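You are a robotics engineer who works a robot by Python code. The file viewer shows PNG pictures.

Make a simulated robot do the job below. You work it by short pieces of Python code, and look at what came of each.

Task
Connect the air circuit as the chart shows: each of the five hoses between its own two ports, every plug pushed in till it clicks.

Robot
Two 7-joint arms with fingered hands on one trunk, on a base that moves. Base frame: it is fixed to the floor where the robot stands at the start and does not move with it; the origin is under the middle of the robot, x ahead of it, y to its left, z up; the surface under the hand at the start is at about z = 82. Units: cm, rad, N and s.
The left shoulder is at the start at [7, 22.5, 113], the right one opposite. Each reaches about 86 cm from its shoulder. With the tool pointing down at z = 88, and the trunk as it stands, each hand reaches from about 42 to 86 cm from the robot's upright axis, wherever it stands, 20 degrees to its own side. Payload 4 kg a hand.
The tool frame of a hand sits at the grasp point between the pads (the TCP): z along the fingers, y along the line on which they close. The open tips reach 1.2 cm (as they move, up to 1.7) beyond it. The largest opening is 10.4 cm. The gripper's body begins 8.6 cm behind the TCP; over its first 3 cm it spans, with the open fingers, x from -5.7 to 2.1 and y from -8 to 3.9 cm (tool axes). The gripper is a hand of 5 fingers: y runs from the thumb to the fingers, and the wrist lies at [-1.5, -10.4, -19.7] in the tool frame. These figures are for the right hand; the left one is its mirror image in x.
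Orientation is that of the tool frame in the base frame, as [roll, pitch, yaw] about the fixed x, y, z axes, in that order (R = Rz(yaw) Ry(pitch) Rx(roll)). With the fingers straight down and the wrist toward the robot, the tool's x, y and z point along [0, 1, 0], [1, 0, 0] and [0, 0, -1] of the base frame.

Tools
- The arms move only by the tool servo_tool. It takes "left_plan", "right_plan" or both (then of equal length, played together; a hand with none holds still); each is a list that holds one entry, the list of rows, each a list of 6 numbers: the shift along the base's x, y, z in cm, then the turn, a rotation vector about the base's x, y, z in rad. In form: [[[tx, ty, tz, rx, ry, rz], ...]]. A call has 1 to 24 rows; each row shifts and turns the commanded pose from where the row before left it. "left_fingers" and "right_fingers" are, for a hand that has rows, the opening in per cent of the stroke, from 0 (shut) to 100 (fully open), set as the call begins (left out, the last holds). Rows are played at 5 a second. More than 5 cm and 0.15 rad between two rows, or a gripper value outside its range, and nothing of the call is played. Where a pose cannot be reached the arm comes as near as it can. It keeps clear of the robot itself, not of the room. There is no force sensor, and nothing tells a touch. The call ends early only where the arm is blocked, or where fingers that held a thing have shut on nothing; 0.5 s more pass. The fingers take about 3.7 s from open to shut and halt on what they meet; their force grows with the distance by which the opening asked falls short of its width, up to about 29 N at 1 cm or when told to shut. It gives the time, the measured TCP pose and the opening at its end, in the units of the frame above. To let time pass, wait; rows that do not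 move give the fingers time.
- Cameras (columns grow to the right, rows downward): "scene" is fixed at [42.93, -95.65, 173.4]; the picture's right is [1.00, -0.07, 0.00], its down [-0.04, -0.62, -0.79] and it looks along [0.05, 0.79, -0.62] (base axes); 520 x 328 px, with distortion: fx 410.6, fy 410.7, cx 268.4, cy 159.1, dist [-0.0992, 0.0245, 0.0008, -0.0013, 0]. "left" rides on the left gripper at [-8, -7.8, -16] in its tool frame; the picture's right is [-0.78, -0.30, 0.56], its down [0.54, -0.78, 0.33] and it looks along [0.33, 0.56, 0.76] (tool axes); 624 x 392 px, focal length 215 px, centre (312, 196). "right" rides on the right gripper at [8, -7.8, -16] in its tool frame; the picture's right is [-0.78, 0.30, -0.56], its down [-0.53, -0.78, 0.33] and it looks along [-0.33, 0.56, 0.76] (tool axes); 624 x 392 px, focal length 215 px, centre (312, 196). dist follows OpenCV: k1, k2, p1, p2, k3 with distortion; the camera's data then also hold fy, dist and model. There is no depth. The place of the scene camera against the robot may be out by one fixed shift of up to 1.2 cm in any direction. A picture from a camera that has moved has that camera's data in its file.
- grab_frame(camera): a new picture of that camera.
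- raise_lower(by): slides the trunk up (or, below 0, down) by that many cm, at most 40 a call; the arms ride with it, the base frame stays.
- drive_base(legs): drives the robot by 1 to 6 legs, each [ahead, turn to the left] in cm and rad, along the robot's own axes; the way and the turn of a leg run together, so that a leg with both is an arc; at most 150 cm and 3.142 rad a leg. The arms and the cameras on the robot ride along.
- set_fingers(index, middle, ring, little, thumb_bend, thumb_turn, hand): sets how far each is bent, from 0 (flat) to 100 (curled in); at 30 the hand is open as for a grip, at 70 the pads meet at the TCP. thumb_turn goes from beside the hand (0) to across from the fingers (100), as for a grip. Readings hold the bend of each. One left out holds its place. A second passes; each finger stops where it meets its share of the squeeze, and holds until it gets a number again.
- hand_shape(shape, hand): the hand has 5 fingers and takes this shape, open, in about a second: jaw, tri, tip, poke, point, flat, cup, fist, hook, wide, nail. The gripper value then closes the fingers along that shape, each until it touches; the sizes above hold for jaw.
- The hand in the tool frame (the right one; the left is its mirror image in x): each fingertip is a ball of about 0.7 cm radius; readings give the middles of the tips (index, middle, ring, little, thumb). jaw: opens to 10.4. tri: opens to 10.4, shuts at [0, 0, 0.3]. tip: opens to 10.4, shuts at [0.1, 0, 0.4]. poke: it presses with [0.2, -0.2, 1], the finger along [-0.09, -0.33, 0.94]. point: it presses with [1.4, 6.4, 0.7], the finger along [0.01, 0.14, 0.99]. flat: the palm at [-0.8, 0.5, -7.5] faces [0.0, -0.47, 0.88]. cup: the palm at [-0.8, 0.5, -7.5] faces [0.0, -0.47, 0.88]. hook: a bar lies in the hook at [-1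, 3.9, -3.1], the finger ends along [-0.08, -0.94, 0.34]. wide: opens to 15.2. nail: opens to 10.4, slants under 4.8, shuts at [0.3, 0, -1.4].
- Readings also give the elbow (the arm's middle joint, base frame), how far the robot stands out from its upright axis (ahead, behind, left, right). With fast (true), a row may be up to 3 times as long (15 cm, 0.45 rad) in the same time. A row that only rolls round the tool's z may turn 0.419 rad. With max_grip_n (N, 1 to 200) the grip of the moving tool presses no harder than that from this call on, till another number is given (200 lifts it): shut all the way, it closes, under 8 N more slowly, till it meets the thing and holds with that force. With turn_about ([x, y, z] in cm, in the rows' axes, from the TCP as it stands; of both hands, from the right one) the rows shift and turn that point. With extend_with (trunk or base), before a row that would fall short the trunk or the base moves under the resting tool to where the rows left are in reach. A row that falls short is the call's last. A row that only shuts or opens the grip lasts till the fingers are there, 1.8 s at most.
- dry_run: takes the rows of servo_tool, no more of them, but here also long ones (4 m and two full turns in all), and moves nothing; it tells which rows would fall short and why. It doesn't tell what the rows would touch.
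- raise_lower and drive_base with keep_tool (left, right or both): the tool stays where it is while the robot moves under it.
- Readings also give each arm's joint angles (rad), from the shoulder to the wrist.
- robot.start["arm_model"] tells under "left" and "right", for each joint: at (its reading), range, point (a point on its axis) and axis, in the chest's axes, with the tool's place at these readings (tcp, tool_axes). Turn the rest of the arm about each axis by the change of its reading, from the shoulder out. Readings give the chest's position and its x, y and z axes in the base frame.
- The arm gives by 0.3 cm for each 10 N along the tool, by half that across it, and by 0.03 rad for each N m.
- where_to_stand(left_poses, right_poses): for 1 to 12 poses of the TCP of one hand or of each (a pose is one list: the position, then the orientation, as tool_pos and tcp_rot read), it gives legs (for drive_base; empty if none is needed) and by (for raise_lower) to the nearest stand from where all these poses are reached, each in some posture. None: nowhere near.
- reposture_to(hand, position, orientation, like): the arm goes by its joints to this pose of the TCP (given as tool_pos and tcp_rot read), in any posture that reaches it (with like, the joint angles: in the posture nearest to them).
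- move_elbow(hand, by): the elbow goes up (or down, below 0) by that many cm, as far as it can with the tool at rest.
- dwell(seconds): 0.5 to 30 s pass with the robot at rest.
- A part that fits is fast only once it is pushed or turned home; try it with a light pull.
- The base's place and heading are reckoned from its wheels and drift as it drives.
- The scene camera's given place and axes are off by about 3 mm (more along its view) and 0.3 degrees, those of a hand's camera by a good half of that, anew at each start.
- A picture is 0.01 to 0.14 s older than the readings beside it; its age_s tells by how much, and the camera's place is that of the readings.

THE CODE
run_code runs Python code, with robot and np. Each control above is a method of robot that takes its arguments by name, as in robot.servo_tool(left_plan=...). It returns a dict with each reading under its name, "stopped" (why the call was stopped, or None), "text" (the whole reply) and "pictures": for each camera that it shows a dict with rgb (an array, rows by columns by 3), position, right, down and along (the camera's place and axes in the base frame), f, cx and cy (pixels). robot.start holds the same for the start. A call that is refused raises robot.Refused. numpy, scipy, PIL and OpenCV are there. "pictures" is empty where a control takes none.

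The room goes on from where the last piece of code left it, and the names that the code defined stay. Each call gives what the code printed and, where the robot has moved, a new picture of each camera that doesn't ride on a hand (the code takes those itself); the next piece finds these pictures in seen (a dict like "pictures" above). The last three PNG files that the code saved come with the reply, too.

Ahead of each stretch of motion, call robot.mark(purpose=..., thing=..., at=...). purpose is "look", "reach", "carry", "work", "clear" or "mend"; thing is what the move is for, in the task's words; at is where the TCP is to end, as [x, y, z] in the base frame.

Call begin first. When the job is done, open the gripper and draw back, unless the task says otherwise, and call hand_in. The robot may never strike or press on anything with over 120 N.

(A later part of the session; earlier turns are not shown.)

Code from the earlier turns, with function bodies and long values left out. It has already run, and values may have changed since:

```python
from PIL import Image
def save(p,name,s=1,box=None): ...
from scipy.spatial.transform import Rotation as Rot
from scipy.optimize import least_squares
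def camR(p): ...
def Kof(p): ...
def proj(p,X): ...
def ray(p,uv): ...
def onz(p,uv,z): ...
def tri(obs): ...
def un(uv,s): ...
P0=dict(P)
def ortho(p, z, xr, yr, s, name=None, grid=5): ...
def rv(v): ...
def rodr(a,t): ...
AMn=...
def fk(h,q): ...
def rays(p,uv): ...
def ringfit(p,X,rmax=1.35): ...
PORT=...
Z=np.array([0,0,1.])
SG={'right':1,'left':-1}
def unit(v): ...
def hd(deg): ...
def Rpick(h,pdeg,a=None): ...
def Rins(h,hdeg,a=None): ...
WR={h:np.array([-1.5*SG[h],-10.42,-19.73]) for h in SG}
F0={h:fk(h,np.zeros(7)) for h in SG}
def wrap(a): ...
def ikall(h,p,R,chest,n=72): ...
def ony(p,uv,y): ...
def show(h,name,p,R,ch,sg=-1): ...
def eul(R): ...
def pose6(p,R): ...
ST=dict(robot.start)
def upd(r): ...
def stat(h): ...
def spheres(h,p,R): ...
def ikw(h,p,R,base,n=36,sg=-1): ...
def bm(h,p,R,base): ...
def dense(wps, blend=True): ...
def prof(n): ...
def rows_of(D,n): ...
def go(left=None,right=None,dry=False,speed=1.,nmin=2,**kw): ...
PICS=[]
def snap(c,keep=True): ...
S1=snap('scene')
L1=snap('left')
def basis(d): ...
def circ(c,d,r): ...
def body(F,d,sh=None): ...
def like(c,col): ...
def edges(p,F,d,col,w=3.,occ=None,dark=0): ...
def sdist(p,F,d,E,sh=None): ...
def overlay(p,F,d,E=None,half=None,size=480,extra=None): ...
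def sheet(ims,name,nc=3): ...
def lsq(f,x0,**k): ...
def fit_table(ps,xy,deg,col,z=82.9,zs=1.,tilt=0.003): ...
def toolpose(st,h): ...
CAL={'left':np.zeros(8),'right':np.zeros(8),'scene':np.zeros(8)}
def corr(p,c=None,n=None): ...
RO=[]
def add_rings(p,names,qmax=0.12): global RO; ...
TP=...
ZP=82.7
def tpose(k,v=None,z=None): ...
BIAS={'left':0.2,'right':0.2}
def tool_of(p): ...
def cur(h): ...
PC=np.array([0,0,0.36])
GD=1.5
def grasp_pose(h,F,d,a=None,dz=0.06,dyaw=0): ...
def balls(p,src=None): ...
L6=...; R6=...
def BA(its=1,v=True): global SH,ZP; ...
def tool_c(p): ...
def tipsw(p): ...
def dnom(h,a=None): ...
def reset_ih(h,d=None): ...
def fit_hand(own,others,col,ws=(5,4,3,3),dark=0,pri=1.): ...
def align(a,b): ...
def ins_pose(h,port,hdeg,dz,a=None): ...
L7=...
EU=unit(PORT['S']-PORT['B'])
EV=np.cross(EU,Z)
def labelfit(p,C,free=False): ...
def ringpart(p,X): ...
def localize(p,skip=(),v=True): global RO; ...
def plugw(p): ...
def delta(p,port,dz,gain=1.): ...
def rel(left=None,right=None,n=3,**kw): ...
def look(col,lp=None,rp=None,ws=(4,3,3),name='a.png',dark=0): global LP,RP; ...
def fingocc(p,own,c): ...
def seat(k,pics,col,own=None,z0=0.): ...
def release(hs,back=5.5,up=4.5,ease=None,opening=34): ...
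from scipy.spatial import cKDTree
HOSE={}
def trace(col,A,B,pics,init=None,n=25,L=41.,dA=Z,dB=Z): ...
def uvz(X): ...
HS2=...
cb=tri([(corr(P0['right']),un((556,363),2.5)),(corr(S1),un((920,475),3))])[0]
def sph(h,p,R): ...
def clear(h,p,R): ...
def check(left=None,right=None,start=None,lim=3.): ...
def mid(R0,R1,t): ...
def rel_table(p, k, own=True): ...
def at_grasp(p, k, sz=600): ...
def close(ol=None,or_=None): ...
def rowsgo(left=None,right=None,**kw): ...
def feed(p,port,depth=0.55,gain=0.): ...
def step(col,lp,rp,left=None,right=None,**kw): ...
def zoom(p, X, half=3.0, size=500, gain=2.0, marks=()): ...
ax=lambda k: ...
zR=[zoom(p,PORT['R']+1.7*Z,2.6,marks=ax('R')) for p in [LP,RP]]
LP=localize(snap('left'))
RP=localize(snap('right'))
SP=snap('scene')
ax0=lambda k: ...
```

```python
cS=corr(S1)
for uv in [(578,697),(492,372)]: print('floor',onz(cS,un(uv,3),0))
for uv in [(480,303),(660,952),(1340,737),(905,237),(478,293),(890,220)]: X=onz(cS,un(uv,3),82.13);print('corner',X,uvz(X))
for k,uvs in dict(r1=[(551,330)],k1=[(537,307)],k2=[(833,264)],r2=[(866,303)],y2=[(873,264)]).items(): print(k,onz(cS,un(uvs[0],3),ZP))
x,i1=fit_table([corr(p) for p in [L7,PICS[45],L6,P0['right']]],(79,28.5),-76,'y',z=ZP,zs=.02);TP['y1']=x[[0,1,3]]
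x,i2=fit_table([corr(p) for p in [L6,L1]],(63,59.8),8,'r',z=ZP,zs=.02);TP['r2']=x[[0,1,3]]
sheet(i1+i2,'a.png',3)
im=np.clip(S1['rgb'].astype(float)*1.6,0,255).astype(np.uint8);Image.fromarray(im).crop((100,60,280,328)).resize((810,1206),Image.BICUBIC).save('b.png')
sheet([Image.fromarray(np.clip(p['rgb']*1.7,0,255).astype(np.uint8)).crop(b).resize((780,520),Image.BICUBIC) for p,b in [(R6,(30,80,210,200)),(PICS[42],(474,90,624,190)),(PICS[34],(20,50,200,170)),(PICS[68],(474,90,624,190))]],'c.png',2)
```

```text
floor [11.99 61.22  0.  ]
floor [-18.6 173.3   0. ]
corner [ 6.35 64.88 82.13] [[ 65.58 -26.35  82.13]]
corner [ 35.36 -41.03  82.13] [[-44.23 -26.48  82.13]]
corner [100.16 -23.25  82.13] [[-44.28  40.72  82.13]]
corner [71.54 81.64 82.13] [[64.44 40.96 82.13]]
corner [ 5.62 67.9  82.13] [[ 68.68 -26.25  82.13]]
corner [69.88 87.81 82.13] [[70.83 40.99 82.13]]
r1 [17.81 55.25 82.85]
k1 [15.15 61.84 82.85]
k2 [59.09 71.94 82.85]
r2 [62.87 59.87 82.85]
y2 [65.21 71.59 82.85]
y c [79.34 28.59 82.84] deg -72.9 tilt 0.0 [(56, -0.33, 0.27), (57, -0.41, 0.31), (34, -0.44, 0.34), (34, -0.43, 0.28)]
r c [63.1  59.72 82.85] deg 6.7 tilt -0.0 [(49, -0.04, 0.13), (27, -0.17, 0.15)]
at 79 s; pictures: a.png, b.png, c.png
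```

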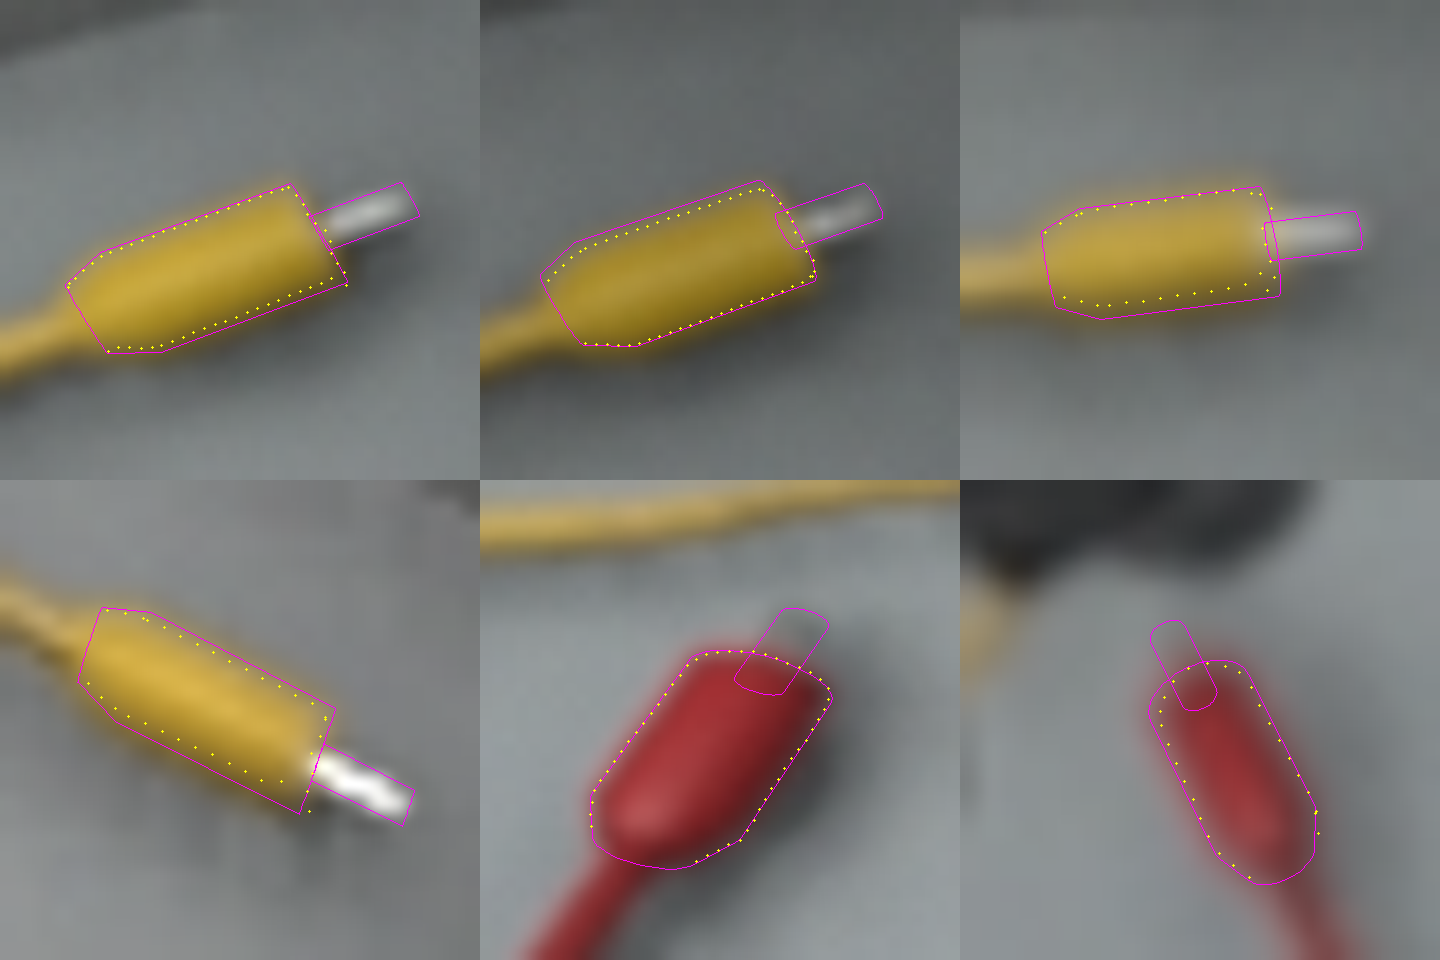

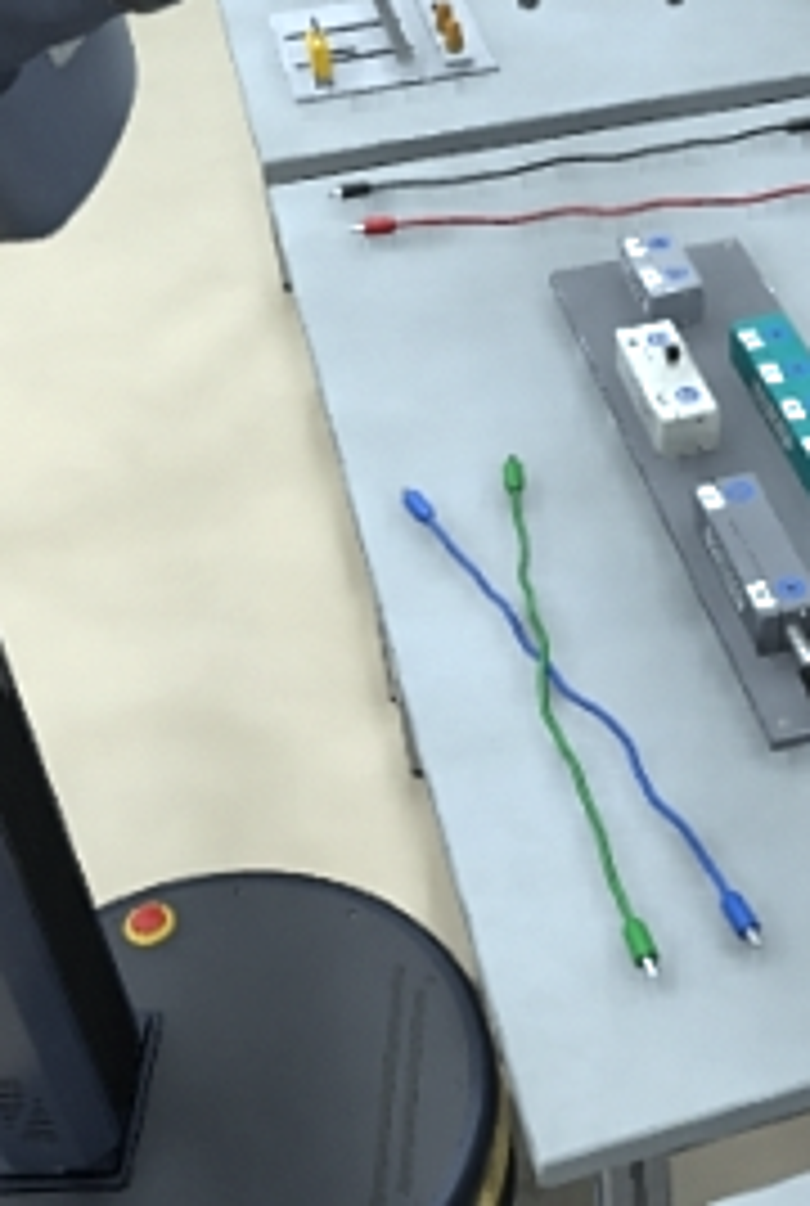

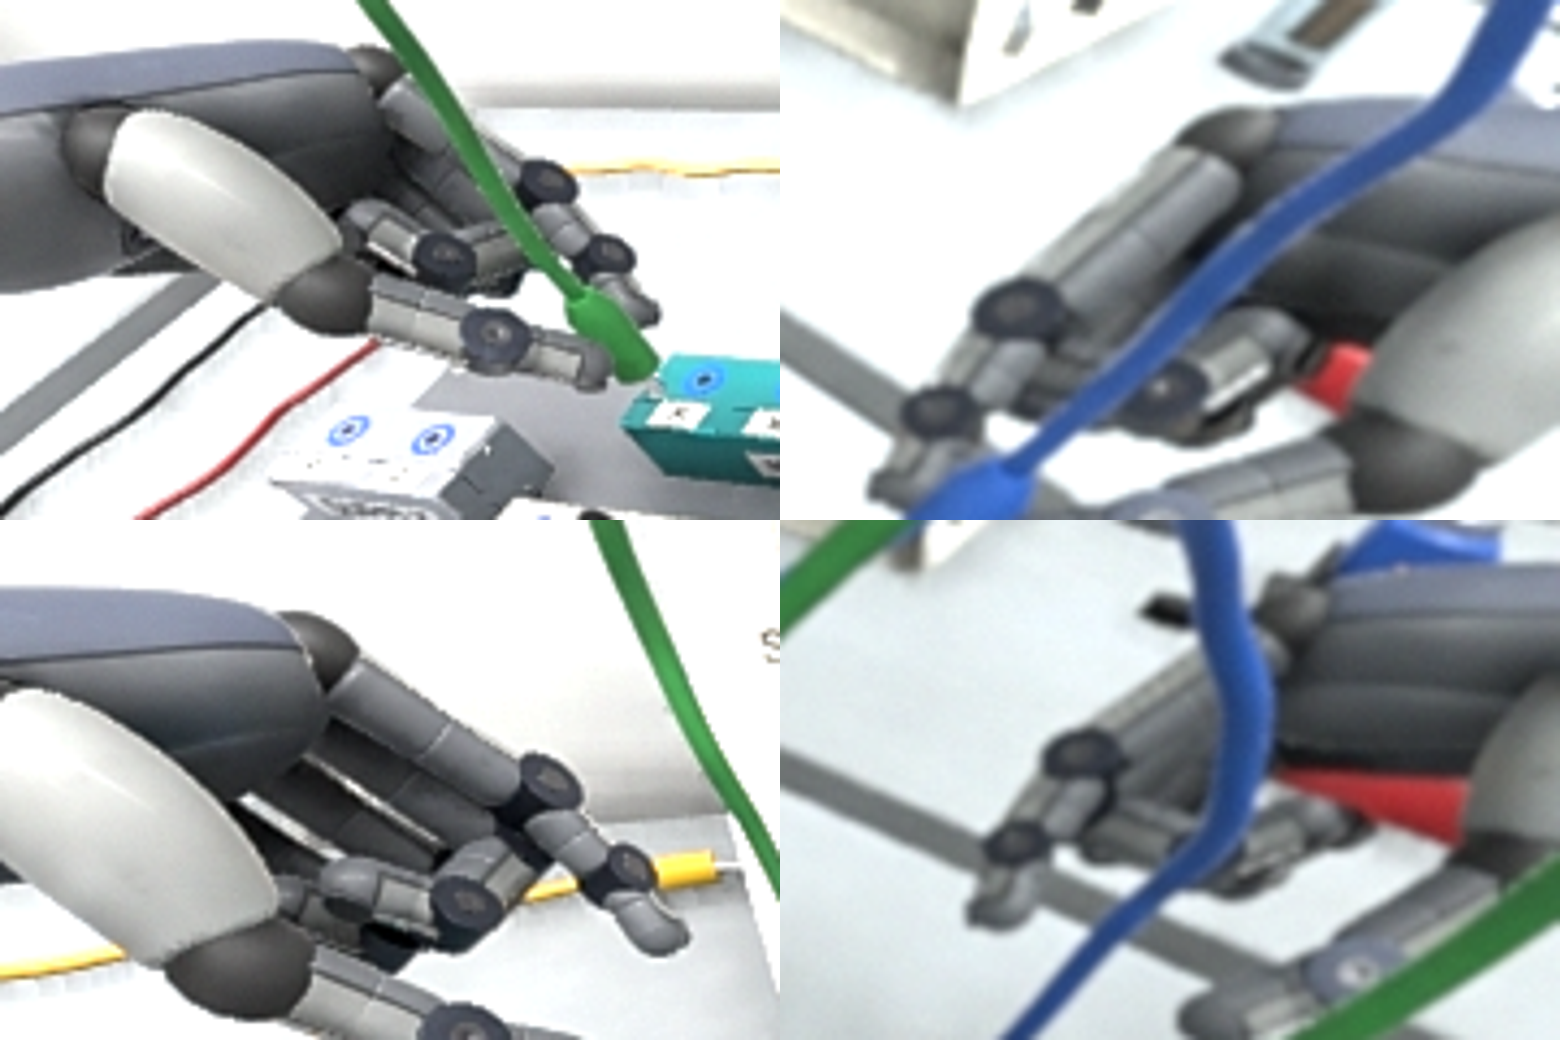

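```python
TP.update(r1=np.array([17.8,55.3,np.radians(182)]),k1=np.array([15.1,61.9,np.radians(186)]),k2=np.array([59.1,72,np.radians(12)]),y2=np.array([65.2,71.6,np.radians(102)]))
def xy_of(u,v): return (PORT['L']+u*EU+v*EV)[:2]
def ikfast(h,p,R,n=24):
    # robot frame, chest at origin
    _,R0,pts,axs=F0[h];S=pts[1];W=np.array(p)+R@WR[h];d=np.linalg.norm(W-S)
    l1=np.hypot(33,2);l2=np.hypot(31,2);c=(d*d-l1*l1-l2*l2)/(2*l1*l2)
    if abs(c)>1: return None
    q4=np.arccos(c)+np.arctan2(2,33)+np.arctan2(2,31);R4=rodr(axs[3],q4)
    w0=pts[3]+R4@(pts[5]-pts[3])-S;u=unit(W-S);Ra=align(unit(w0),u);rng=AMn[h]['rng'];s=-SG[h]
    Rs=Rot.from_rotvec(np.linspace(0,2*np.pi,n,endpoint=False)[:,None]*u).as_matrix()@Ra
    e=Rot.from_matrix(Rs).as_euler('YXZ');w=Rot.from_matrix((Rs@R4).transpose(0,2,1)@(R@R0.T)).as_euler('ZYZ')
    q=np.c_[-e[:,0],s*e[:,1],s*e[:,2],np.full(n,q4),s*w[:,0],-w[:,1],s*w[:,2]]
    return np.minimum(q-rng[:,0],rng[:,1]-q).min(1),q,S+Rs@(pts[3]-S),W,S
def best_arm(h,p,R,base,tree,n=24,full=False):
    Rb=rodr(Z,base[2]);o=np.array([base[0],base[1],base[3]]);r=ikfast(h,Rb.T@(np.array(p)-o),Rb.T@R,n)
    if r is None: return -1
    m,q,E,W,S=r;ok=((-SG[h]*E[:,1]>20)|(E[:,0]>24))&(m>0)
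    Ew=E@Rb.T+o;Ww=Rb@W+o;Sw=Rb@S+o;ok&=Ew[:,2]>97
    t=np.linspace(0,1,7)[:,None,None];pts=np.concatenate([Ew*(1-t)+Ww*t,(Sw*(1-t)+Ew*t)[3:6]]);ok&=tree.query(pts)[0].min(0)>7.5
    if W[0]<19 and abs(W[1])<20 and W[2]>-26: return -1
    if not ok.any(): return -1
    j=np.argmax(np.where(ok,m,-1))
    return (round(float(m[j]),2),int(ok.sum()),q[j].round(1).tolist(),Ew[j].round(0).tolist()) if full else m[j]
AB=np.radians(30)
def gp(h,k,B=False,dz=0.):
    F,d=tpose(k);deg=np.degrees(TP[k][2]);R=Rpick(h,deg+180,-AB) if B else Rpick(h,deg);return F-GD*d+dz*Z-R@PC,R
def ip(h,k,deg,B=False,dz=0.): return PORT[k]+(1.7+dz)*Z,(Rins(h,deg+180,np.pi-AB) if B else Rins(h,deg))
tree=cKDTree(np.r_[HOSE['g'],HOSE['b']])
T={'Ypick':[('left',gp('left','y2')),('right',gp('right','y1'))],
'Yins':[('left',ip('left','X',-115)),('right',ip('right','OUT',60))],
'R_ii':[('left',gp('left','r2')),('right',gp('right','r1',1))],
'K_ii':[('left',gp('left','k2')),('right',gp('right','k1',1))],
'R_iA':[('left',gp('left','r1')),('right',gp('right','r2'))],
'K_iA':[('left',gp('left','k1')),('right',gp('right','k2'))],
'R_iB':[('left',gp('left','r1',1)),('right',gp('right','r2'))],
'K_iB':[('left',gp('left','k1',1)),('right',gp('right','k2'))],
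'Rin_ii':[('left',ip('left','Q',-85)),('right',ip('right','IN',5,1))],
'Kin_ii':[('left',ip('left','S',-140)),('right',ip('right','P',-20,1))],
'Rin_A':[('left',ip('left','Q',-85)),('right',ip('right','IN',55))],
'Kin_A':[('left',ip('left','P',-60)),('right',ip('right','S',65))]}
print('u v th ',' '.join('%9s'%k for k in T))
for u,v in [(24,-38),(29,-38),(32,-44),(38,-50),(46,-55)]:
    for th in [15,30,45]:
        b=xy_of(u,v);s='%d %d %d leg%.0f'%(u,v,th,np.linalg.norm(b-[12,61]))
        for k,L_ in T.items():
            sc=[(min(best_arm(h,*ps,(*b,np.radians(th),cz),tree) for h,ps in L_),cz) for cz in range(110,143,6)];m=max(sc);s+='  %.2f@%d'%m if m[0]>0 else '     --   '
        print(s)
```

```text
u v th      Ypick      Yins      R_ii      K_ii      R_iA      K_iA      R_iB      K_iB    Rin_ii    Kin_ii     Rin_A     Kin_A
24 -38 15 leg40  0.22@116  0.62@140  0.21@122     --     0.14@116     --     0.23@110     --     0.74@140  0.37@128  0.65@140  0.72@140
24 -38 30 leg40  0.33@122  0.32@134  0.46@122  0.23@116  0.22@134  0.10@110  0.51@122  0.22@110  0.65@140  0.25@128  0.60@140  0.69@140
24 -38 45 leg40     --     0.01@128  0.45@110  0.51@110  0.23@116  0.23@134  0.64@134  0.55@122  0.60@140     --     0.50@140  0.59@140
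29 -38 15 leg35  0.38@116  0.48@140  0.37@122  0.13@122  0.20@110     --     0.32@116     --     0.69@140  0.52@128  0.65@140  0.73@140
29 -38 30 leg35  0.20@122  0.19@134  0.61@122  0.38@122  0.27@140  0.20@110  0.62@128  0.40@110  0.62@140  0.18@110  0.57@140  0.65@140
29 -38 45 leg35     --        --     0.37@116  0.54@110  0.20@122  0.24@110  0.69@140  0.64@128  0.51@140     --     0.40@140  0.54@140
32 -44 15 leg36  0.23@110  0.34@134  0.45@116  0.22@116  0.24@116     --     0.39@110     --     0.77@140  0.38@122  0.72@140  0.84@140
32 -44 30 leg36     --     0.01@122  0.59@116  0.51@110  0.24@110  0.19@122  0.67@122  0.44@110  0.61@140     --     0.61@140  0.73@140
32 -44 45 leg36     --        --        --        --     0.12@128  0.21@122  0.60@134  0.59@128  0.37@134     --     0.32@134  0.46@134
38 -50 15 leg36     --     0.18@116  0.63@110  0.40@110  0.19@110     --     0.42@110     --     0.68@134     --     0.68@140  0.83@134
38 -50 30 leg36     --        --        --     0.36@110  0.16@128  0.21@116  0.71@122  0.51@110  0.41@134     --     0.41@134  0.56@128
38 -50 45 leg36     --        --        --        --        --     0.07@122  0.50@116  0.54@128  0.14@122     --     0.11@128  0.30@122
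46 -55 15 leg36     --        --        --     0.61@110  0.13@116     --     0.45@110     --     0.54@122     --     0.53@128  0.68@116
46 -55 30 leg36     --        --        --        --        --     0.11@110  0.62@116  0.59@116  0.23@116     --     0.19@122  0.35@110
46 -55 45 leg36     --        --        --        --        --        --     0.25@110  0.43@110     --        --        --     0.01@110
at 79 s; pictures: none, as the robot has not moved
```

```python
keep={1,2,4,5,13,14,16,17,19,24,33,34,42,43,45,46,48,49,58,61,68,69}
RO=[o for o in RO if o[0] in keep];BA(1,False);EU=unit(PORT['S']-PORT['B']);EV=np.cross(EU,Z)
HS2[7]=[-1.0,-.4,-3.7,.85];HS2[8]=[-2.6,-.8,-4.2,.85];HS2[9]=[-4,-.7,-4.8,.85];HS2[10]=[-2.9,2.2,-3.1,.95];HS2[11]=[-4.5,1.5,-4.1,.95];HS2[12]=[-1.1,2.7,-2.8,.95]
AB=np.radians(35)
T.update({'R_ii':[('left',gp('left','r2')),('right',gp('right','r1',1))],'K_ii':[('left',gp('left','k2')),('right',gp('right','k1',1))],'Rin_ii':[('left',ip('left','Q',-85)),('right',ip('right','IN',5,1))],'Kin_ii':[('left',ip('left','S',-145)),('right',ip('right','P',-25,1))]})
for u,v,th in [(27,-37,20),(28,-36,20),(28,-36,24)]:
    b=xy_of(u,v);print(u,v,th,b,np.linalg.norm(b-[12,61]))
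    for k in ['Ypick','Yins','R_ii','Rin_ii','K_ii','Kin_ii']:
        print('  ',k,[(cz,[round(float(best_arm(h,*ps,(*b,np.radians(th),cz),tree,36)),2) for h,ps in T[k]]) for cz in [116,122,128,134]])
b=(*xy_of(28,-36),np.radians(20),122)
for k in ['Ypick','Yins','R_ii','Rin_ii','K_ii','Kin_ii']:
    for h,ps in T[k]: print(k,h,best_arm(h,*ps,b,tree,36,True),{a:(round(v[0],1),v[1]) for a,v in clear(h,*ps).items() if v[0]<3})
```

```text
ring rms px 0.0637379389667844
left [ 0.02 -0.13  0.23] [-1.    1.22  0.94] [-0.64 -0.44] sd [0.05 0.07 0.06] [0.99 0.84 0.89]
right [-0.06 -0.02 -0.07] [-2.07  0.77  1.37] [-0.64 -0.44] sd [0.05 0.07 0.07] [0.89 0.82 0.83]
zport 87.29 0.04 ZP 82.76 0.04 SH [0.72 2.36 2.91 0.48] {'left': np.float64(0.0527250104774295), 'right': np.float64(0.2436197228252246)}
{'P': [44.12, 43.07], 'Q': [45.46, 38.25], 'S': [53.35, 28.5], 'X': [54.69, 23.68], 'A': [56.02, 18.86], 'B': [57.35, 14.04], 'IN': [43.71, 28.43], 'OUT': [45.84, 20.72], 'L': [49.18, 8.66], 'R': [52.11, -1.95]}
{'g1': [32.08, 16.93, 94.3], 'g2': [41.16, -27.74, -71.1], 'b1': [24.93, 13.78, 120.2], 'b2': [47.25, -26.07, -66.5], 'y1': [79.34, 28.59, -72.9], 'r2': [63.1, 59.72, 6.7], 'r1': [17.8, 55.3, 182.0], 'k1': [15.1, 61.9, 186.0], 'k2': [59.1, 72.0, 12.0], 'y2': [65.2, 71.6, 102.0]}
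27 -37 20 [ 6.32 24.82] 36.62270087658904
   Ypick [(116, [0.71, 0.11]), (122, [0.67, 0.41]), (128, [0.56, 0.36]), (134, [-1.0, -1.0])]
   Yins [(116, [0.66, -1.0]), (122, [0.64, -1.0]), (128, [0.59, -1.0]), (134, [0.53, 0.34])]
   R_ii [(116, [1.07, 0.38]), (122, [1.0, 0.39]), (128, [0.78, 0.38]), (134, [0.51, 0.35])]
   Rin_ii [(116, [0.28, -1.0]), (122, [0.39, -1.0]), (128, [0.53, 0.21]), (134, [0.7, 0.41])]
   K_ii [(116, [0.97, 0.15]), (122, [0.81, 0.15]), (128, [0.61, 0.13]), (134, [0.35, 0.07])]
   Kin_ii [(116, [0.57, 0.16]), (122, [0.53, 0.15]), (128, [0.46, 0.4]), (134, [0.34, 0.47])]
28 -36 20 [ 7.02 26.05] 35.302561731725284
   Ypick [(116, [0.68, 0.09]), (122, [0.68, 0.4]), (128, [0.58, 0.43]), (134, [0.25, -1.0])]
   Yins [(116, [0.65, -1.0]), (122, [0.62, -1.0]), (128, [0.58, -1.0]), (134, [0.52, 0.32])]
   R_ii [(116, [1.01, 0.41]), (122, [1.04, 0.42]), (128, [0.84, 0.41]), (134, [0.56, 0.38])]
   Rin_ii [(116, [0.26, -1.0]), (122, [0.36, -1.0]), (128, [0.51, 0.19]), (134, [0.68, 0.39])]
   K_ii [(116, [1.02, 0.18]), (122, [0.86, 0.18]), (128, [0.66, 0.16]), (134, [0.4, 0.11])]
   Kin_ii [(116, [0.57, 0.16]), (122, [0.53, 0.16]), (128, [0.46, 0.38]), (134, [0.35, 0.5])]
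28 -36 24 [ 7.02 26.05] 35.302561731725284
   Ypick [(116, [0.63, 0.19]), (122, [0.56, 0.44]), (128, [0.44, 0.53]), (134, [-1.0, 0.17])]
   Yins [(116, [0.55, -1.0]), (122, [0.53, -1.0]), (128, [0.49, 0.11]), (134, [0.43, 0.31])]
   R_ii [(116, [1.05, 0.47]), (122, [0.98, 0.48]), (128, [0.8, 0.48]), (134, [0.51, 0.44])]
   Rin_ii [(116, [0.31, -1.0]), (122, [0.42, -1.0]), (128, [0.55, 0.17]), (134, [0.72, 0.37])]
   K_ii [(116, [1.0, 0.25]), (122, [0.84, 0.25]), (128, [0.63, 0.23]), (134, [0.36, 0.18])]
   Kin_ii [(116, [0.46, 0.14]), (122, [0.41, 0.13]), (128, [0.34, 0.33]), (134, [0.19, 0.51])]
Ypick left (0.68, 15, [1.1, 0.3, -1.5, 1.0, 0.1, -1.3, 0.7], [30.0, 66.0, 107.0]) {'table': (-0.1, 'itip'), 'wall': (2.3, 'ipip')}
Ypick right (0.4, 8, [0.8, 0.0, -0.6, 0.9, -0.6, -1.3, 0.4], [44.0, 17.0, 100.0]) {'table': (-0.1, 'itip'), 'wall': (0.0, 'ipip')}
Yins left (0.62, 10, [1.2, 0.2, -1.6, 1.5, 1.5, -0.5, 0.5], [32.0, 65.0, 109.0]) {'box': (0.6, 'itip'), 'hose b': (2.5, 'itip')}
Yins right -1 {'box': (0.5, 'ttip')}
R_ii left (1.04, 10, [0.8, 0.7, -1.1, 1.4, 1.8, -0.5, -2.0], [18.0, 75.0, 104.0]) {'table': (-0.1, 'itip')}
R_ii right (0.42, 7, [0.8, 0.0, -1.6, 1.7, 1.1, -0.8, 0.5], [42.0, 16.0, 98.0]) {'table': (-0.2, 'itip')}
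Rin_ii left (0.36, 8, [0.4, 0.7, -0.9, 2.1, 0.6, -0.9, 1.1], [10.0, 71.0, 97.0]) {'box': (0.6, 'ttip')}
Rin_ii right -1 {'box': (-0.2, 'ttip')}
K_ii left (0.86, 15, [0.5, 0.7, -0.5, 1.3, 1.6, -0.9, -2.1], [13.0, 73.0, 100.0]) {'table': (-0.1, 'itip')}
K_ii right (0.18, 6, [0.7, -0.2, -1.5, 1.4, 1.2, -0.8, 0.3], [38.0, 23.0, 99.0]) {'table': (-0.2, 'itip')}
Kin_ii left (0.53, 14, [1.2, 0.1, -1.6, 1.1, 2.2, -1.0, -0.5], [34.0, 62.0, 110.0]) {'box': (0.5, 'itip')}
Kin_ii right (0.16, 5, [1.5, -0.2, -2.2, 2.0, 0.5, -1.8, 1.3], [48.0, 27.0, 119.0]) {'box': (0.6, 'itip')}
at 79 s; pictures: none, as the robot has not moved
```

```python
cS=corr(S1)
for uv in [(290,970),(390,963),(407,856)]: print('plate',onz(corr(P0['scene']),un(uv,3),27))
def simlegs(legs,p0=(-0.16,-0.19,0.001)):
    x,y,t=p0;out=[(x,y,t)]
    for a,w in legs:
        for i in range(20): x+=a/20*np.cos(t+w/40);y+=a/20*np.sin(t+w/40);t+=w/20;out.append((x,y,t))
    return np.array(out)
tgt=np.r_[xy_of(29.5,-36),np.radians(23)]
mk=lambda x:[[0,x[0]],[x[1],-0.6],[0,tgt[2]-x[0]+0.6-0.001]]
s=least_squares(lambda x:simlegs(mk(x))[-1,:2]-tgt[:2],[1.6,28]);LEGS=[[float(a),float(b)] for a,b in mk(s.x)];print(tgt,LEGS)
tr=simlegs(LEGS);cv=[max(uvz(np.r_[b[:2],0]+rodr(Z,b[2])@[cx,cy,0])[0,1] for cx in(-19,-2) for cy in(-9,9)) for b in tr];print('column to table edge',-26.4-max(cv),'leg',np.linalg.norm(tr[:,:2]-[12,61],axis=1).min()-27)
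pl,Rl=cur('left');pr,Rr=cur('right');RL=Rpick('left',79);RR=Rpick('right',-96)
WL=[([55,29,106],mid(Rl,RL,.25)),([55,23,120],RL)];WRr=[([54,-16,106],mid(Rr,RR,.25)),([57,-25,120],RR)]
check(WL,WRr,lim=5);r=go(WL,WRr,dry=True)
```

```text
plate [-17.43  -8.61  27.  ]
plate [-4.46 -8.1  27.  ]
plate [-5.06  8.44 27.  ]
[ 6.62 27.5   0.4 ] [[0.0, 1.6296896032155956], [28.9351017091644, -0.6], [0.0, -0.6292638752569]]
column to table edge 4.843105234171201 leg 6.933070730393425
clear: left box 5.0 ttip @0.00; right box 4.8 itip @0.00
15 every row is in reach
left fingertips at the last pose, as now bent (base frame): [[57.5, 22.7, 119.7], [54.0, 20.0, 123.7], [53.8, 20.6, 125.5], [53.8, 20.9, 126.8], [52.5, 23.6, 119.7]]
right fingertips at the last pose, as now bent (base frame): [[59.5, -25.7, 119.8], [57.0, -22.1, 123.8], [56.6, -22.6, 125.6], [56.5, -22.8, 126.8], [54.4, -25.1, 119.9]]
at 79 s; pictures: scene
```

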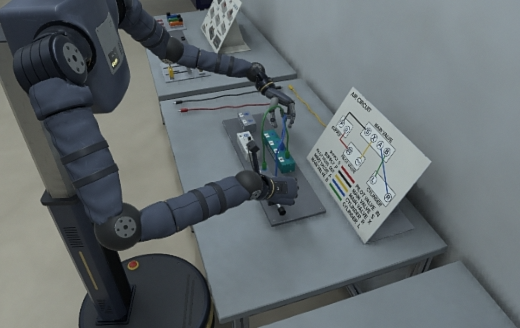

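```python
robot.mark(purpose='reach',thing='yellow hose plugs',at=[79.2,29.1,83.1])
r=go(WL,WRr);SP=snap('scene');save(SP,'a.png',2.5)
for h in SG:
    e=np.array(ST[h+'_elbow']);print(h,e,'min dist to arches',min(tree.query(np.r_[b[:2],0]+rodr(Z,b[2])@e)[0] for b in tr))
```

```text
left err [0.03 0.05 0.07] [0.003, 0.002, -0.001]
left t 82.0 p [ 55.03  23.05 120.07] q [ 1.04  0.6  -1.13  2.02  0.15 -1.97  0.4 ] el [ 32.  40. 127.] w 3.53 idx [-0.04  2.53  0.41] th [-0.01 -2.61  0.31] chest [0.08, -0.07, 140.03]
right err [ 0.14 -0.06 -0.01] [-0.003, -0.001, -0.003]
right t 82.0 p [ 57.14 -25.06 119.99] q [ 1.38  0.57 -1.5   1.78  0.46 -2.01  0.79] el [ 35. -39. 134.] w 3.56 idx [-0.03  2.49  0.41] th [-0.1  -2.54  0.35] chest [0.08, -0.07, 140.03]
right [ 35.22 -38.67 134.4 ] min dist to arches 26.245079433599166
left [ 31.78  39.71 126.51] min dist to arches 37.95240056558364
at 82 s; pictures: scene, a.png
```

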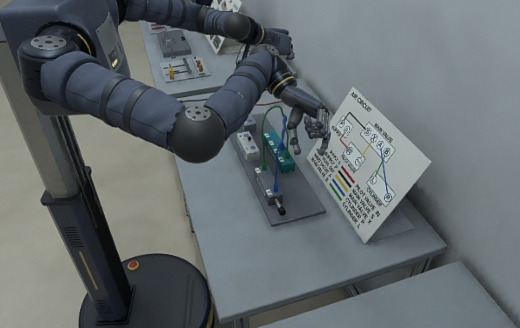

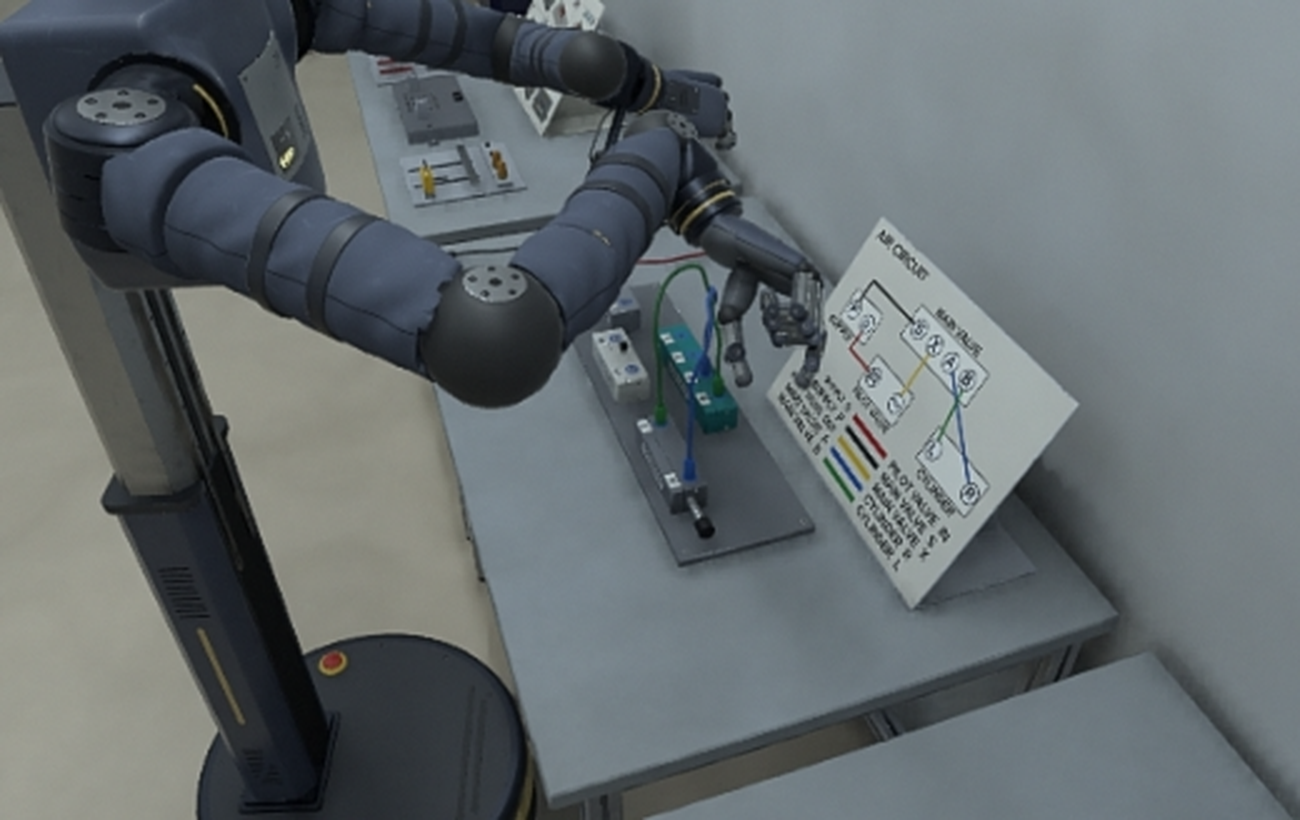

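```python
r=upd(robot.drive_base(legs=LEGS));print(r['text'])
LP=snap('left');RP=snap('right');SP=snap('scene');save(LP,'a.png',2.2);save(RP,'b.png',2.2);save(SP,'c.png',2.5)
```

```text
time_s: 90.5
left_tool_pos: [43.7, 74.07, 119.88]
left_tcp_rot: [-3.136, -0.84, 1.842]
left_gripper_width: 3.53
left_shape: tip
left_bend: [56.0, 93.0, 95.0, 96.0, 55.0, 100.0]
left_fingertips: [[-0.04, 2.53, 0.41], [0.8, -0.46, -4.61], [2.49, -0.76, -5.64], [3.6, -0.78, -6.25], [-0.01, -2.61, 0.31]]
left_joint angles: [1.035, 0.599, -1.131, 2.026, 0.15, -1.967, 0.398]
left_elbow: [15.38, 78.53, 126.21]
right_tool_pos: [67.26, 32.14, 120.04]
right_tcp_rot: [-3.138, 0.842, 1.934]
right_gripper_width: 3.56
right_shape: tip
right_bend: [56.0, 93.0, 95.0, 96.0, 56.0, 100.0]
right_fingertips: [[-0.03, 2.49, 0.41], [-0.83, -0.35, -4.67], [-2.54, -0.7, -5.5], [-3.61, -0.77, -6.21], [-0.1, -2.54, 0.35]]
right_joint angles: [1.372, 0.572, -1.491, 1.787, 0.456, -2.011, 0.784]
right_elbow: [54.29, 10.04, 134.21]
trunk travel left (down, up): [-89.5, 4.5]
robot x, y, heading: [4.87, 28.91, 0.469]
stands out: [62.3, 27.0, 47.0, 45.2]
chest position: [4.91, 28.81, 139.93]
chest axes: [[0.8923, 0.4514, -0.0004], [-0.4514, 0.8923, -0.0002], [0.0003, 0.0003, 1.0]]
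at 91 s; pictures: scene, a.png, b.png, c.png
```

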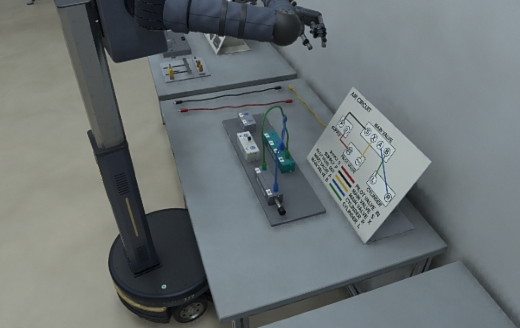

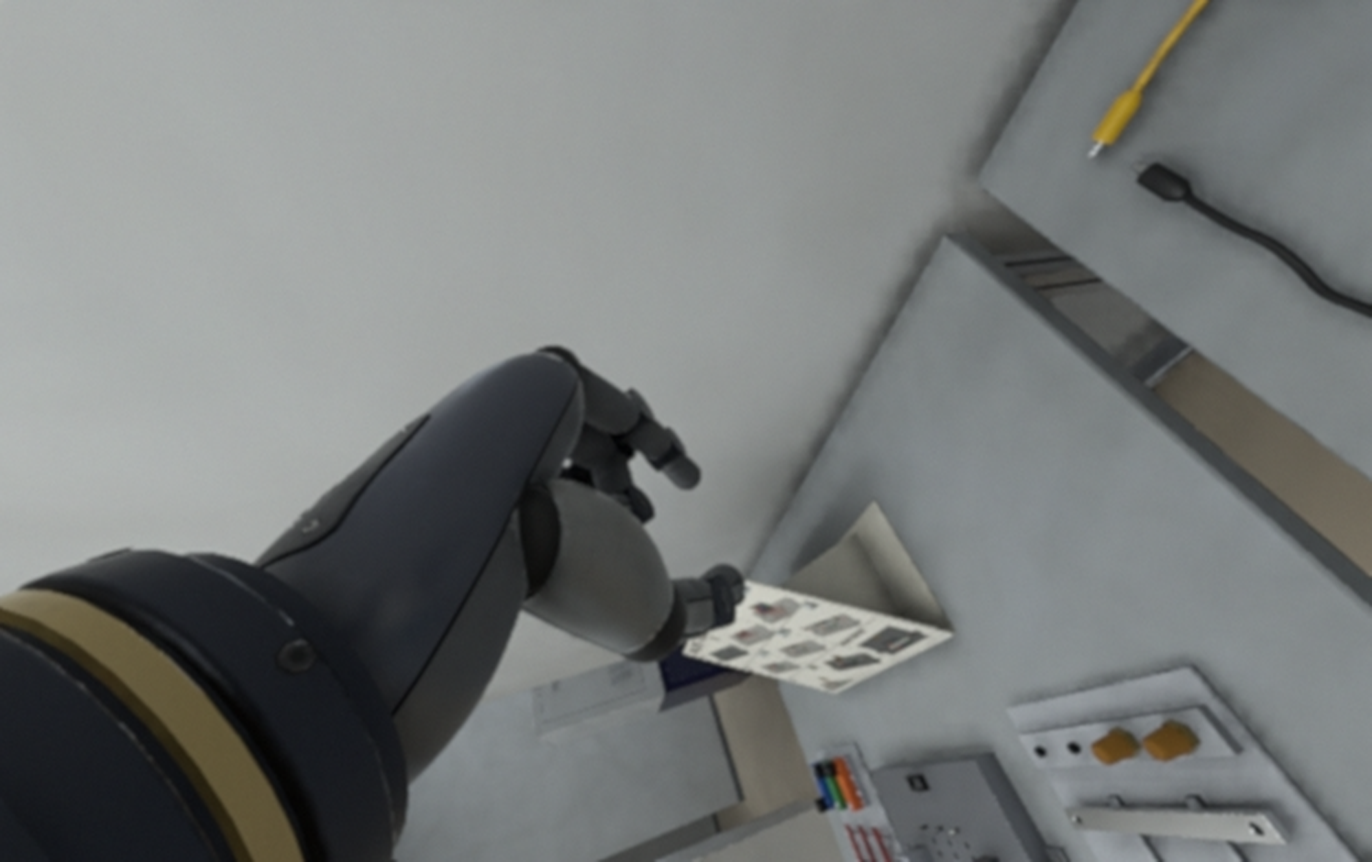

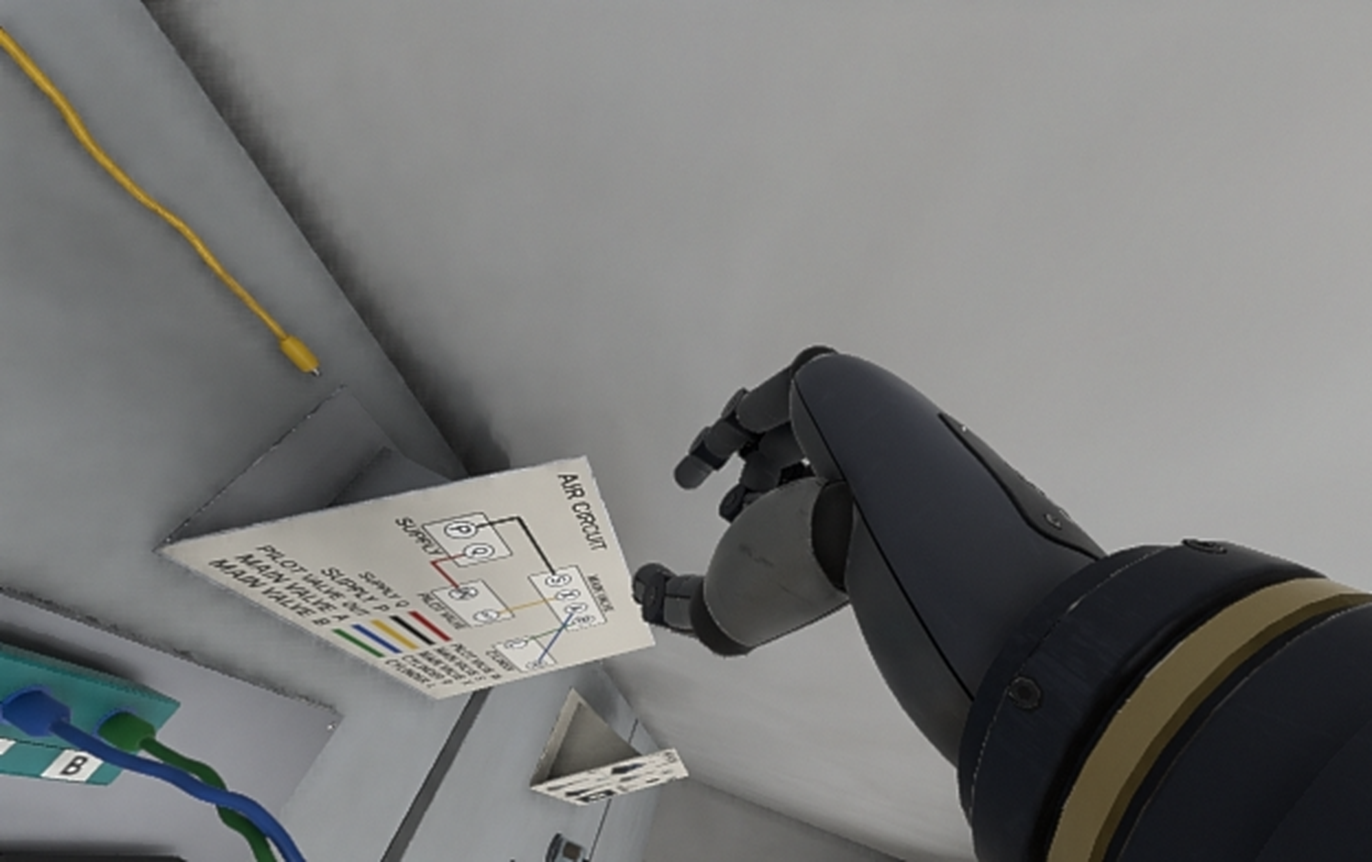

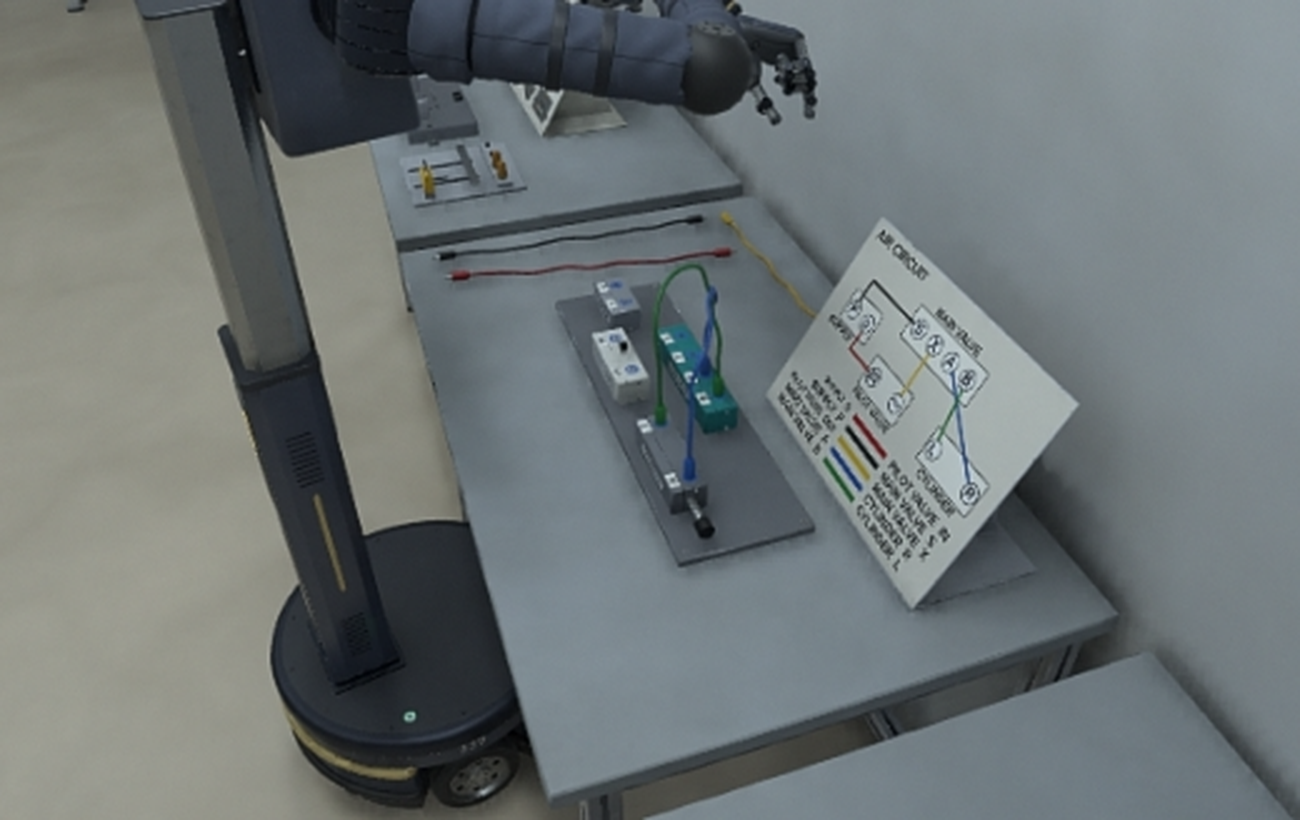

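```python
cR=corr(RP);cL=corr(LP)
print('scene cam same?',SP['position'],S1['position'])
y1n=onz(cR,un((301,356),2.2),ZP);y2n=onz(cL,un((1114,123),2.2),ZP);k2n=onz(cL,un((1160,180),2.2),ZP);lb=onz(cR,un((76,766),2.2),PORT['B'][2])
xo,_=fit_table([corr(p) for p in [L7,PICS[45],L6,P0['right']]],(79.3,28.6),-73,'y',z=ZP,zs=.02);TP['y1']=xo[[0,1,3]]
x,_=fit_table([corr(p) for p in [L6,L1]],(63,59.8),8,'r',z=ZP,zs=.02);TP['r2']=x[[0,1,3]]
x1,i1=fit_table([cR],y1n[:2],-73,'y',z=ZP,zs=.003);x2,i2=fit_table([cL],y2n[:2],102,'y',z=ZP,zs=.003);x3,i3=fit_table([cL],k2n[:2],12,'k',z=ZP,zs=.003)
print('label B',lb,PORT['B']-2.22*EV,labelfit(cR,lb));print('chart corner',onz(cR,un((158,551),2.2),cb[2]),cb)
sheet(i1+i2+i3,'a.png')
```

```text
scene cam same? [ 42.94 -95.66 173.4 ] [ 42.93 -95.65 173.4 ]
y c [79.37 28.64 82.76] deg -72.2 tilt 0.0 [(55, -0.34, 0.28), (57, -0.41, 0.32), (34, -0.44, 0.35), (35, -0.43, 0.26)]
r c [63.09 59.8  82.76] deg 6.8 tilt -0.0 [(49, -0.02, 0.14), (27, -0.18, 0.22)]
y c [78.65 29.33 82.76] deg -71.5 tilt -0.0 [(45, -0.26, 0.2)]
y c [64.1  72.68 82.76] deg 108.2 tilt 0.0 [(65, -0.27, 0.13)]
k c [58.23 72.65 82.76] deg 13.9 tilt -0.0 [(56, -0.12, 0.11)]
label B [54.78 13.89 87.29] [55.21 13.45 87.29] (array([ 33.69, 347.93]), array([1.24, 0.62]), array([54.76, 13.95, 87.29]), np.float64(0.07623422243397726))
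chart corner [64.49 20.25 82.48] [65.21 19.72 82.48]
at 91 s; pictures: a.png
```

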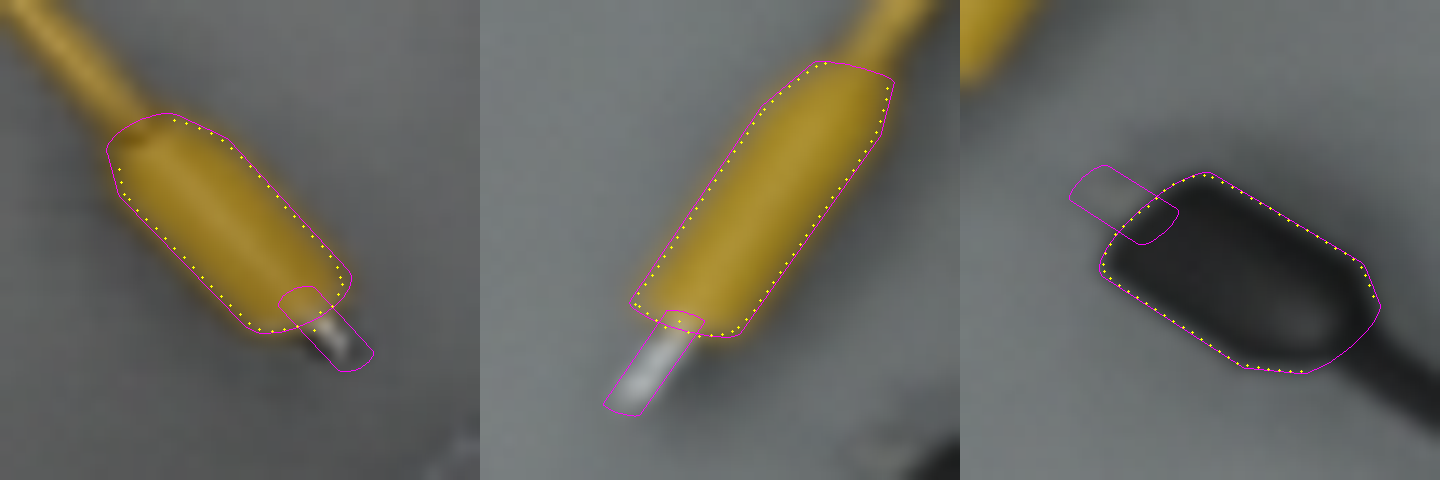

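```python
def shift_world(th,t,c,skip=()):
    global EU,EV,tree
    Rz=rodr(Z,th);c=np.r_[c[:2],0];f=lambda X:(np.array(X)-c)@Rz.T+c+np.r_[t,0]
    for k in PORT: PORT[k]=f(PORT[k])
    for k in HOSE: HOSE[k]=f(HOSE[k])
    for k in TP:
        if k not in skip: TP[k]=np.r_[f(np.r_[TP[k][:2],0])[:2],TP[k][2]+th]
    q=corr(S1);M=camR(S1);M2=camR(q)@Rz.T;CAL['scene'][:3]=M@(f(q['position'])-S1['position']);CAL['scene'][3:6]=Rot.from_matrix(M2@M.T).as_rotvec()
    EU=Rz@EU;EV=Rz@EV;tree=cKDTree(np.concatenate(list(HOSE.values())))
shift_world(0.009,np.array([-0.5,0.48]),PORT['B'].copy());RO=[];TO=[]
print({k:v.round(2).tolist() for k,v in TP.items()})
TP['y1']=x1[[0,1,3]];TP['y2']=x2[[0,1,3]];TP['k2']=x3[[0,1,3]];BIAS.update(left=-0.3,right=-0.25)
def base(cz=None): b=ST['robot x, y, heading'];return (b[0],b[1],b[2],cz or ST['chest position'][2])
for cz in [122,125,128]:
    for h,k in [('left','y2'),('right','y1')]: print(cz,h,best_arm(h,*gp(h,k),base(cz),tree,36,True))
def armclear(h,cz=None):
    b=base(cz);Rb=rodr(Z,b[2]);_,_,pts,_=fk(h,ST[h+'_joint angles']);pts=pts@Rb.T+[b[0],b[1],b[3]];t=np.linspace(0,1,12)[:,None]
    print(h,'elbow',pts[3].round(1),'upper',tree.query(pts[1]*(1-t)+pts[3]*t)[0].min().round(1),'fore',tree.query(pts[3]*(1-t)+pts[5]*t)[0].min().round(1))
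armclear('right',126)
b=base(126);Rb=rodr(Z,b[2]);o=np.array([b[0],b[1],b[3]]);p,R=gp('right','y1');m,q,E,W,S=ikfast('right',Rb.T@(p-o),Rb.T@R,24);t=np.linspace(0,1,12)[:,None]
for i in range(24):
    e=Rb@E[i]+o;print(round(m[i],2),e.round(0),tree.query(np.r_[e*(1-t)+(Rb@W+o)*t,e*(1-t)+(Rb@S+o)*t])[0].min().round(1),end=' | ')
```

```text
{'g1': [31.56, 17.19, 1.65], 'g2': [41.03, -27.41, -1.23], 'b1': [24.44, 13.97, 2.11], 'b2': [47.11, -25.68, -1.15], 'y1': [78.74, 29.31, -1.25], 'r2': [62.18, 60.33, 0.13], 'r1': [16.93, 55.42, 3.19], 'k1': [14.17, 62.0, 3.26], 'k2': [58.08, 72.49, 0.22], 'y2': [64.18, 72.15, 1.79]}
122 left (0.28, 17, [1.1, -0.1, -1.6, 0.5, 0.2, -1.2, 0.7], [30.0, 60.0, 108.0])
122 right (0.56, 4, [0.7, 0.2, -0.5, 1.1, -0.6, -1.3, 0.3], [42.0, 18.0, 97.0])
125 left -1
125 right (0.61, 13, [0.7, 0.2, -0.6, 1.0, -0.5, -1.3, 0.4], [43.0, 17.0, 101.0])
128 left -1
128 right (0.63, 15, [0.7, 0.2, -0.8, 0.9, -0.4, -1.3, 0.6], [45.0, 17.0, 105.0])
right elbow [ 53.8  10.3 120.5] upper 12.9 fore 12.5
0.31 [ 38.  24. 100.] 13.7 | 0.19 [ 36.  27. 100.] 15.6 | 0.08 [ 35.  30. 102.] 17.2 | -0.01 [ 35.  32. 104.] 18.6 | -0.09 [ 35.  35. 106.] 19.7 | -0.14 [ 36.  36. 109.] 20.5 | -0.15 [ 37.  37. 112.] 20.9 | -0.27 [ 39.  38. 115.] 21.2 | -0.08 [ 41.  37. 118.] 21.3 | 0.0 [ 43.  36. 120.] 21.2 | -0.16 [ 45.  34. 121.] 20.7 | -0.4 [ 48.  32. 122.] 19.5 | -0.51 [ 49.  29. 122.] 18.0 | -0.28 [ 51.  26. 122.] 16.0 | -0.04 [ 52.  23. 121.] 13.7 | 0.21 [ 52.  20. 119.] 11.1 | 0.47 [ 52.  18. 116.] 8.3 | 0.69 [ 51.  16. 113.] 5.2 | 0.65 [ 50.  15. 110.] 2.9 | 0.64 [ 48.  15. 107.] 3.2 | 0.65 [ 46.  15. 105.] 5.4 | 0.63 [ 44.  16. 102.] 7.6 | 0.54 [ 42.  18. 101.] 9.8 | 0.43 [ 40.  21. 100.] 11.7 |
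at 91 s; pictures: none, as the robot has not moved
```

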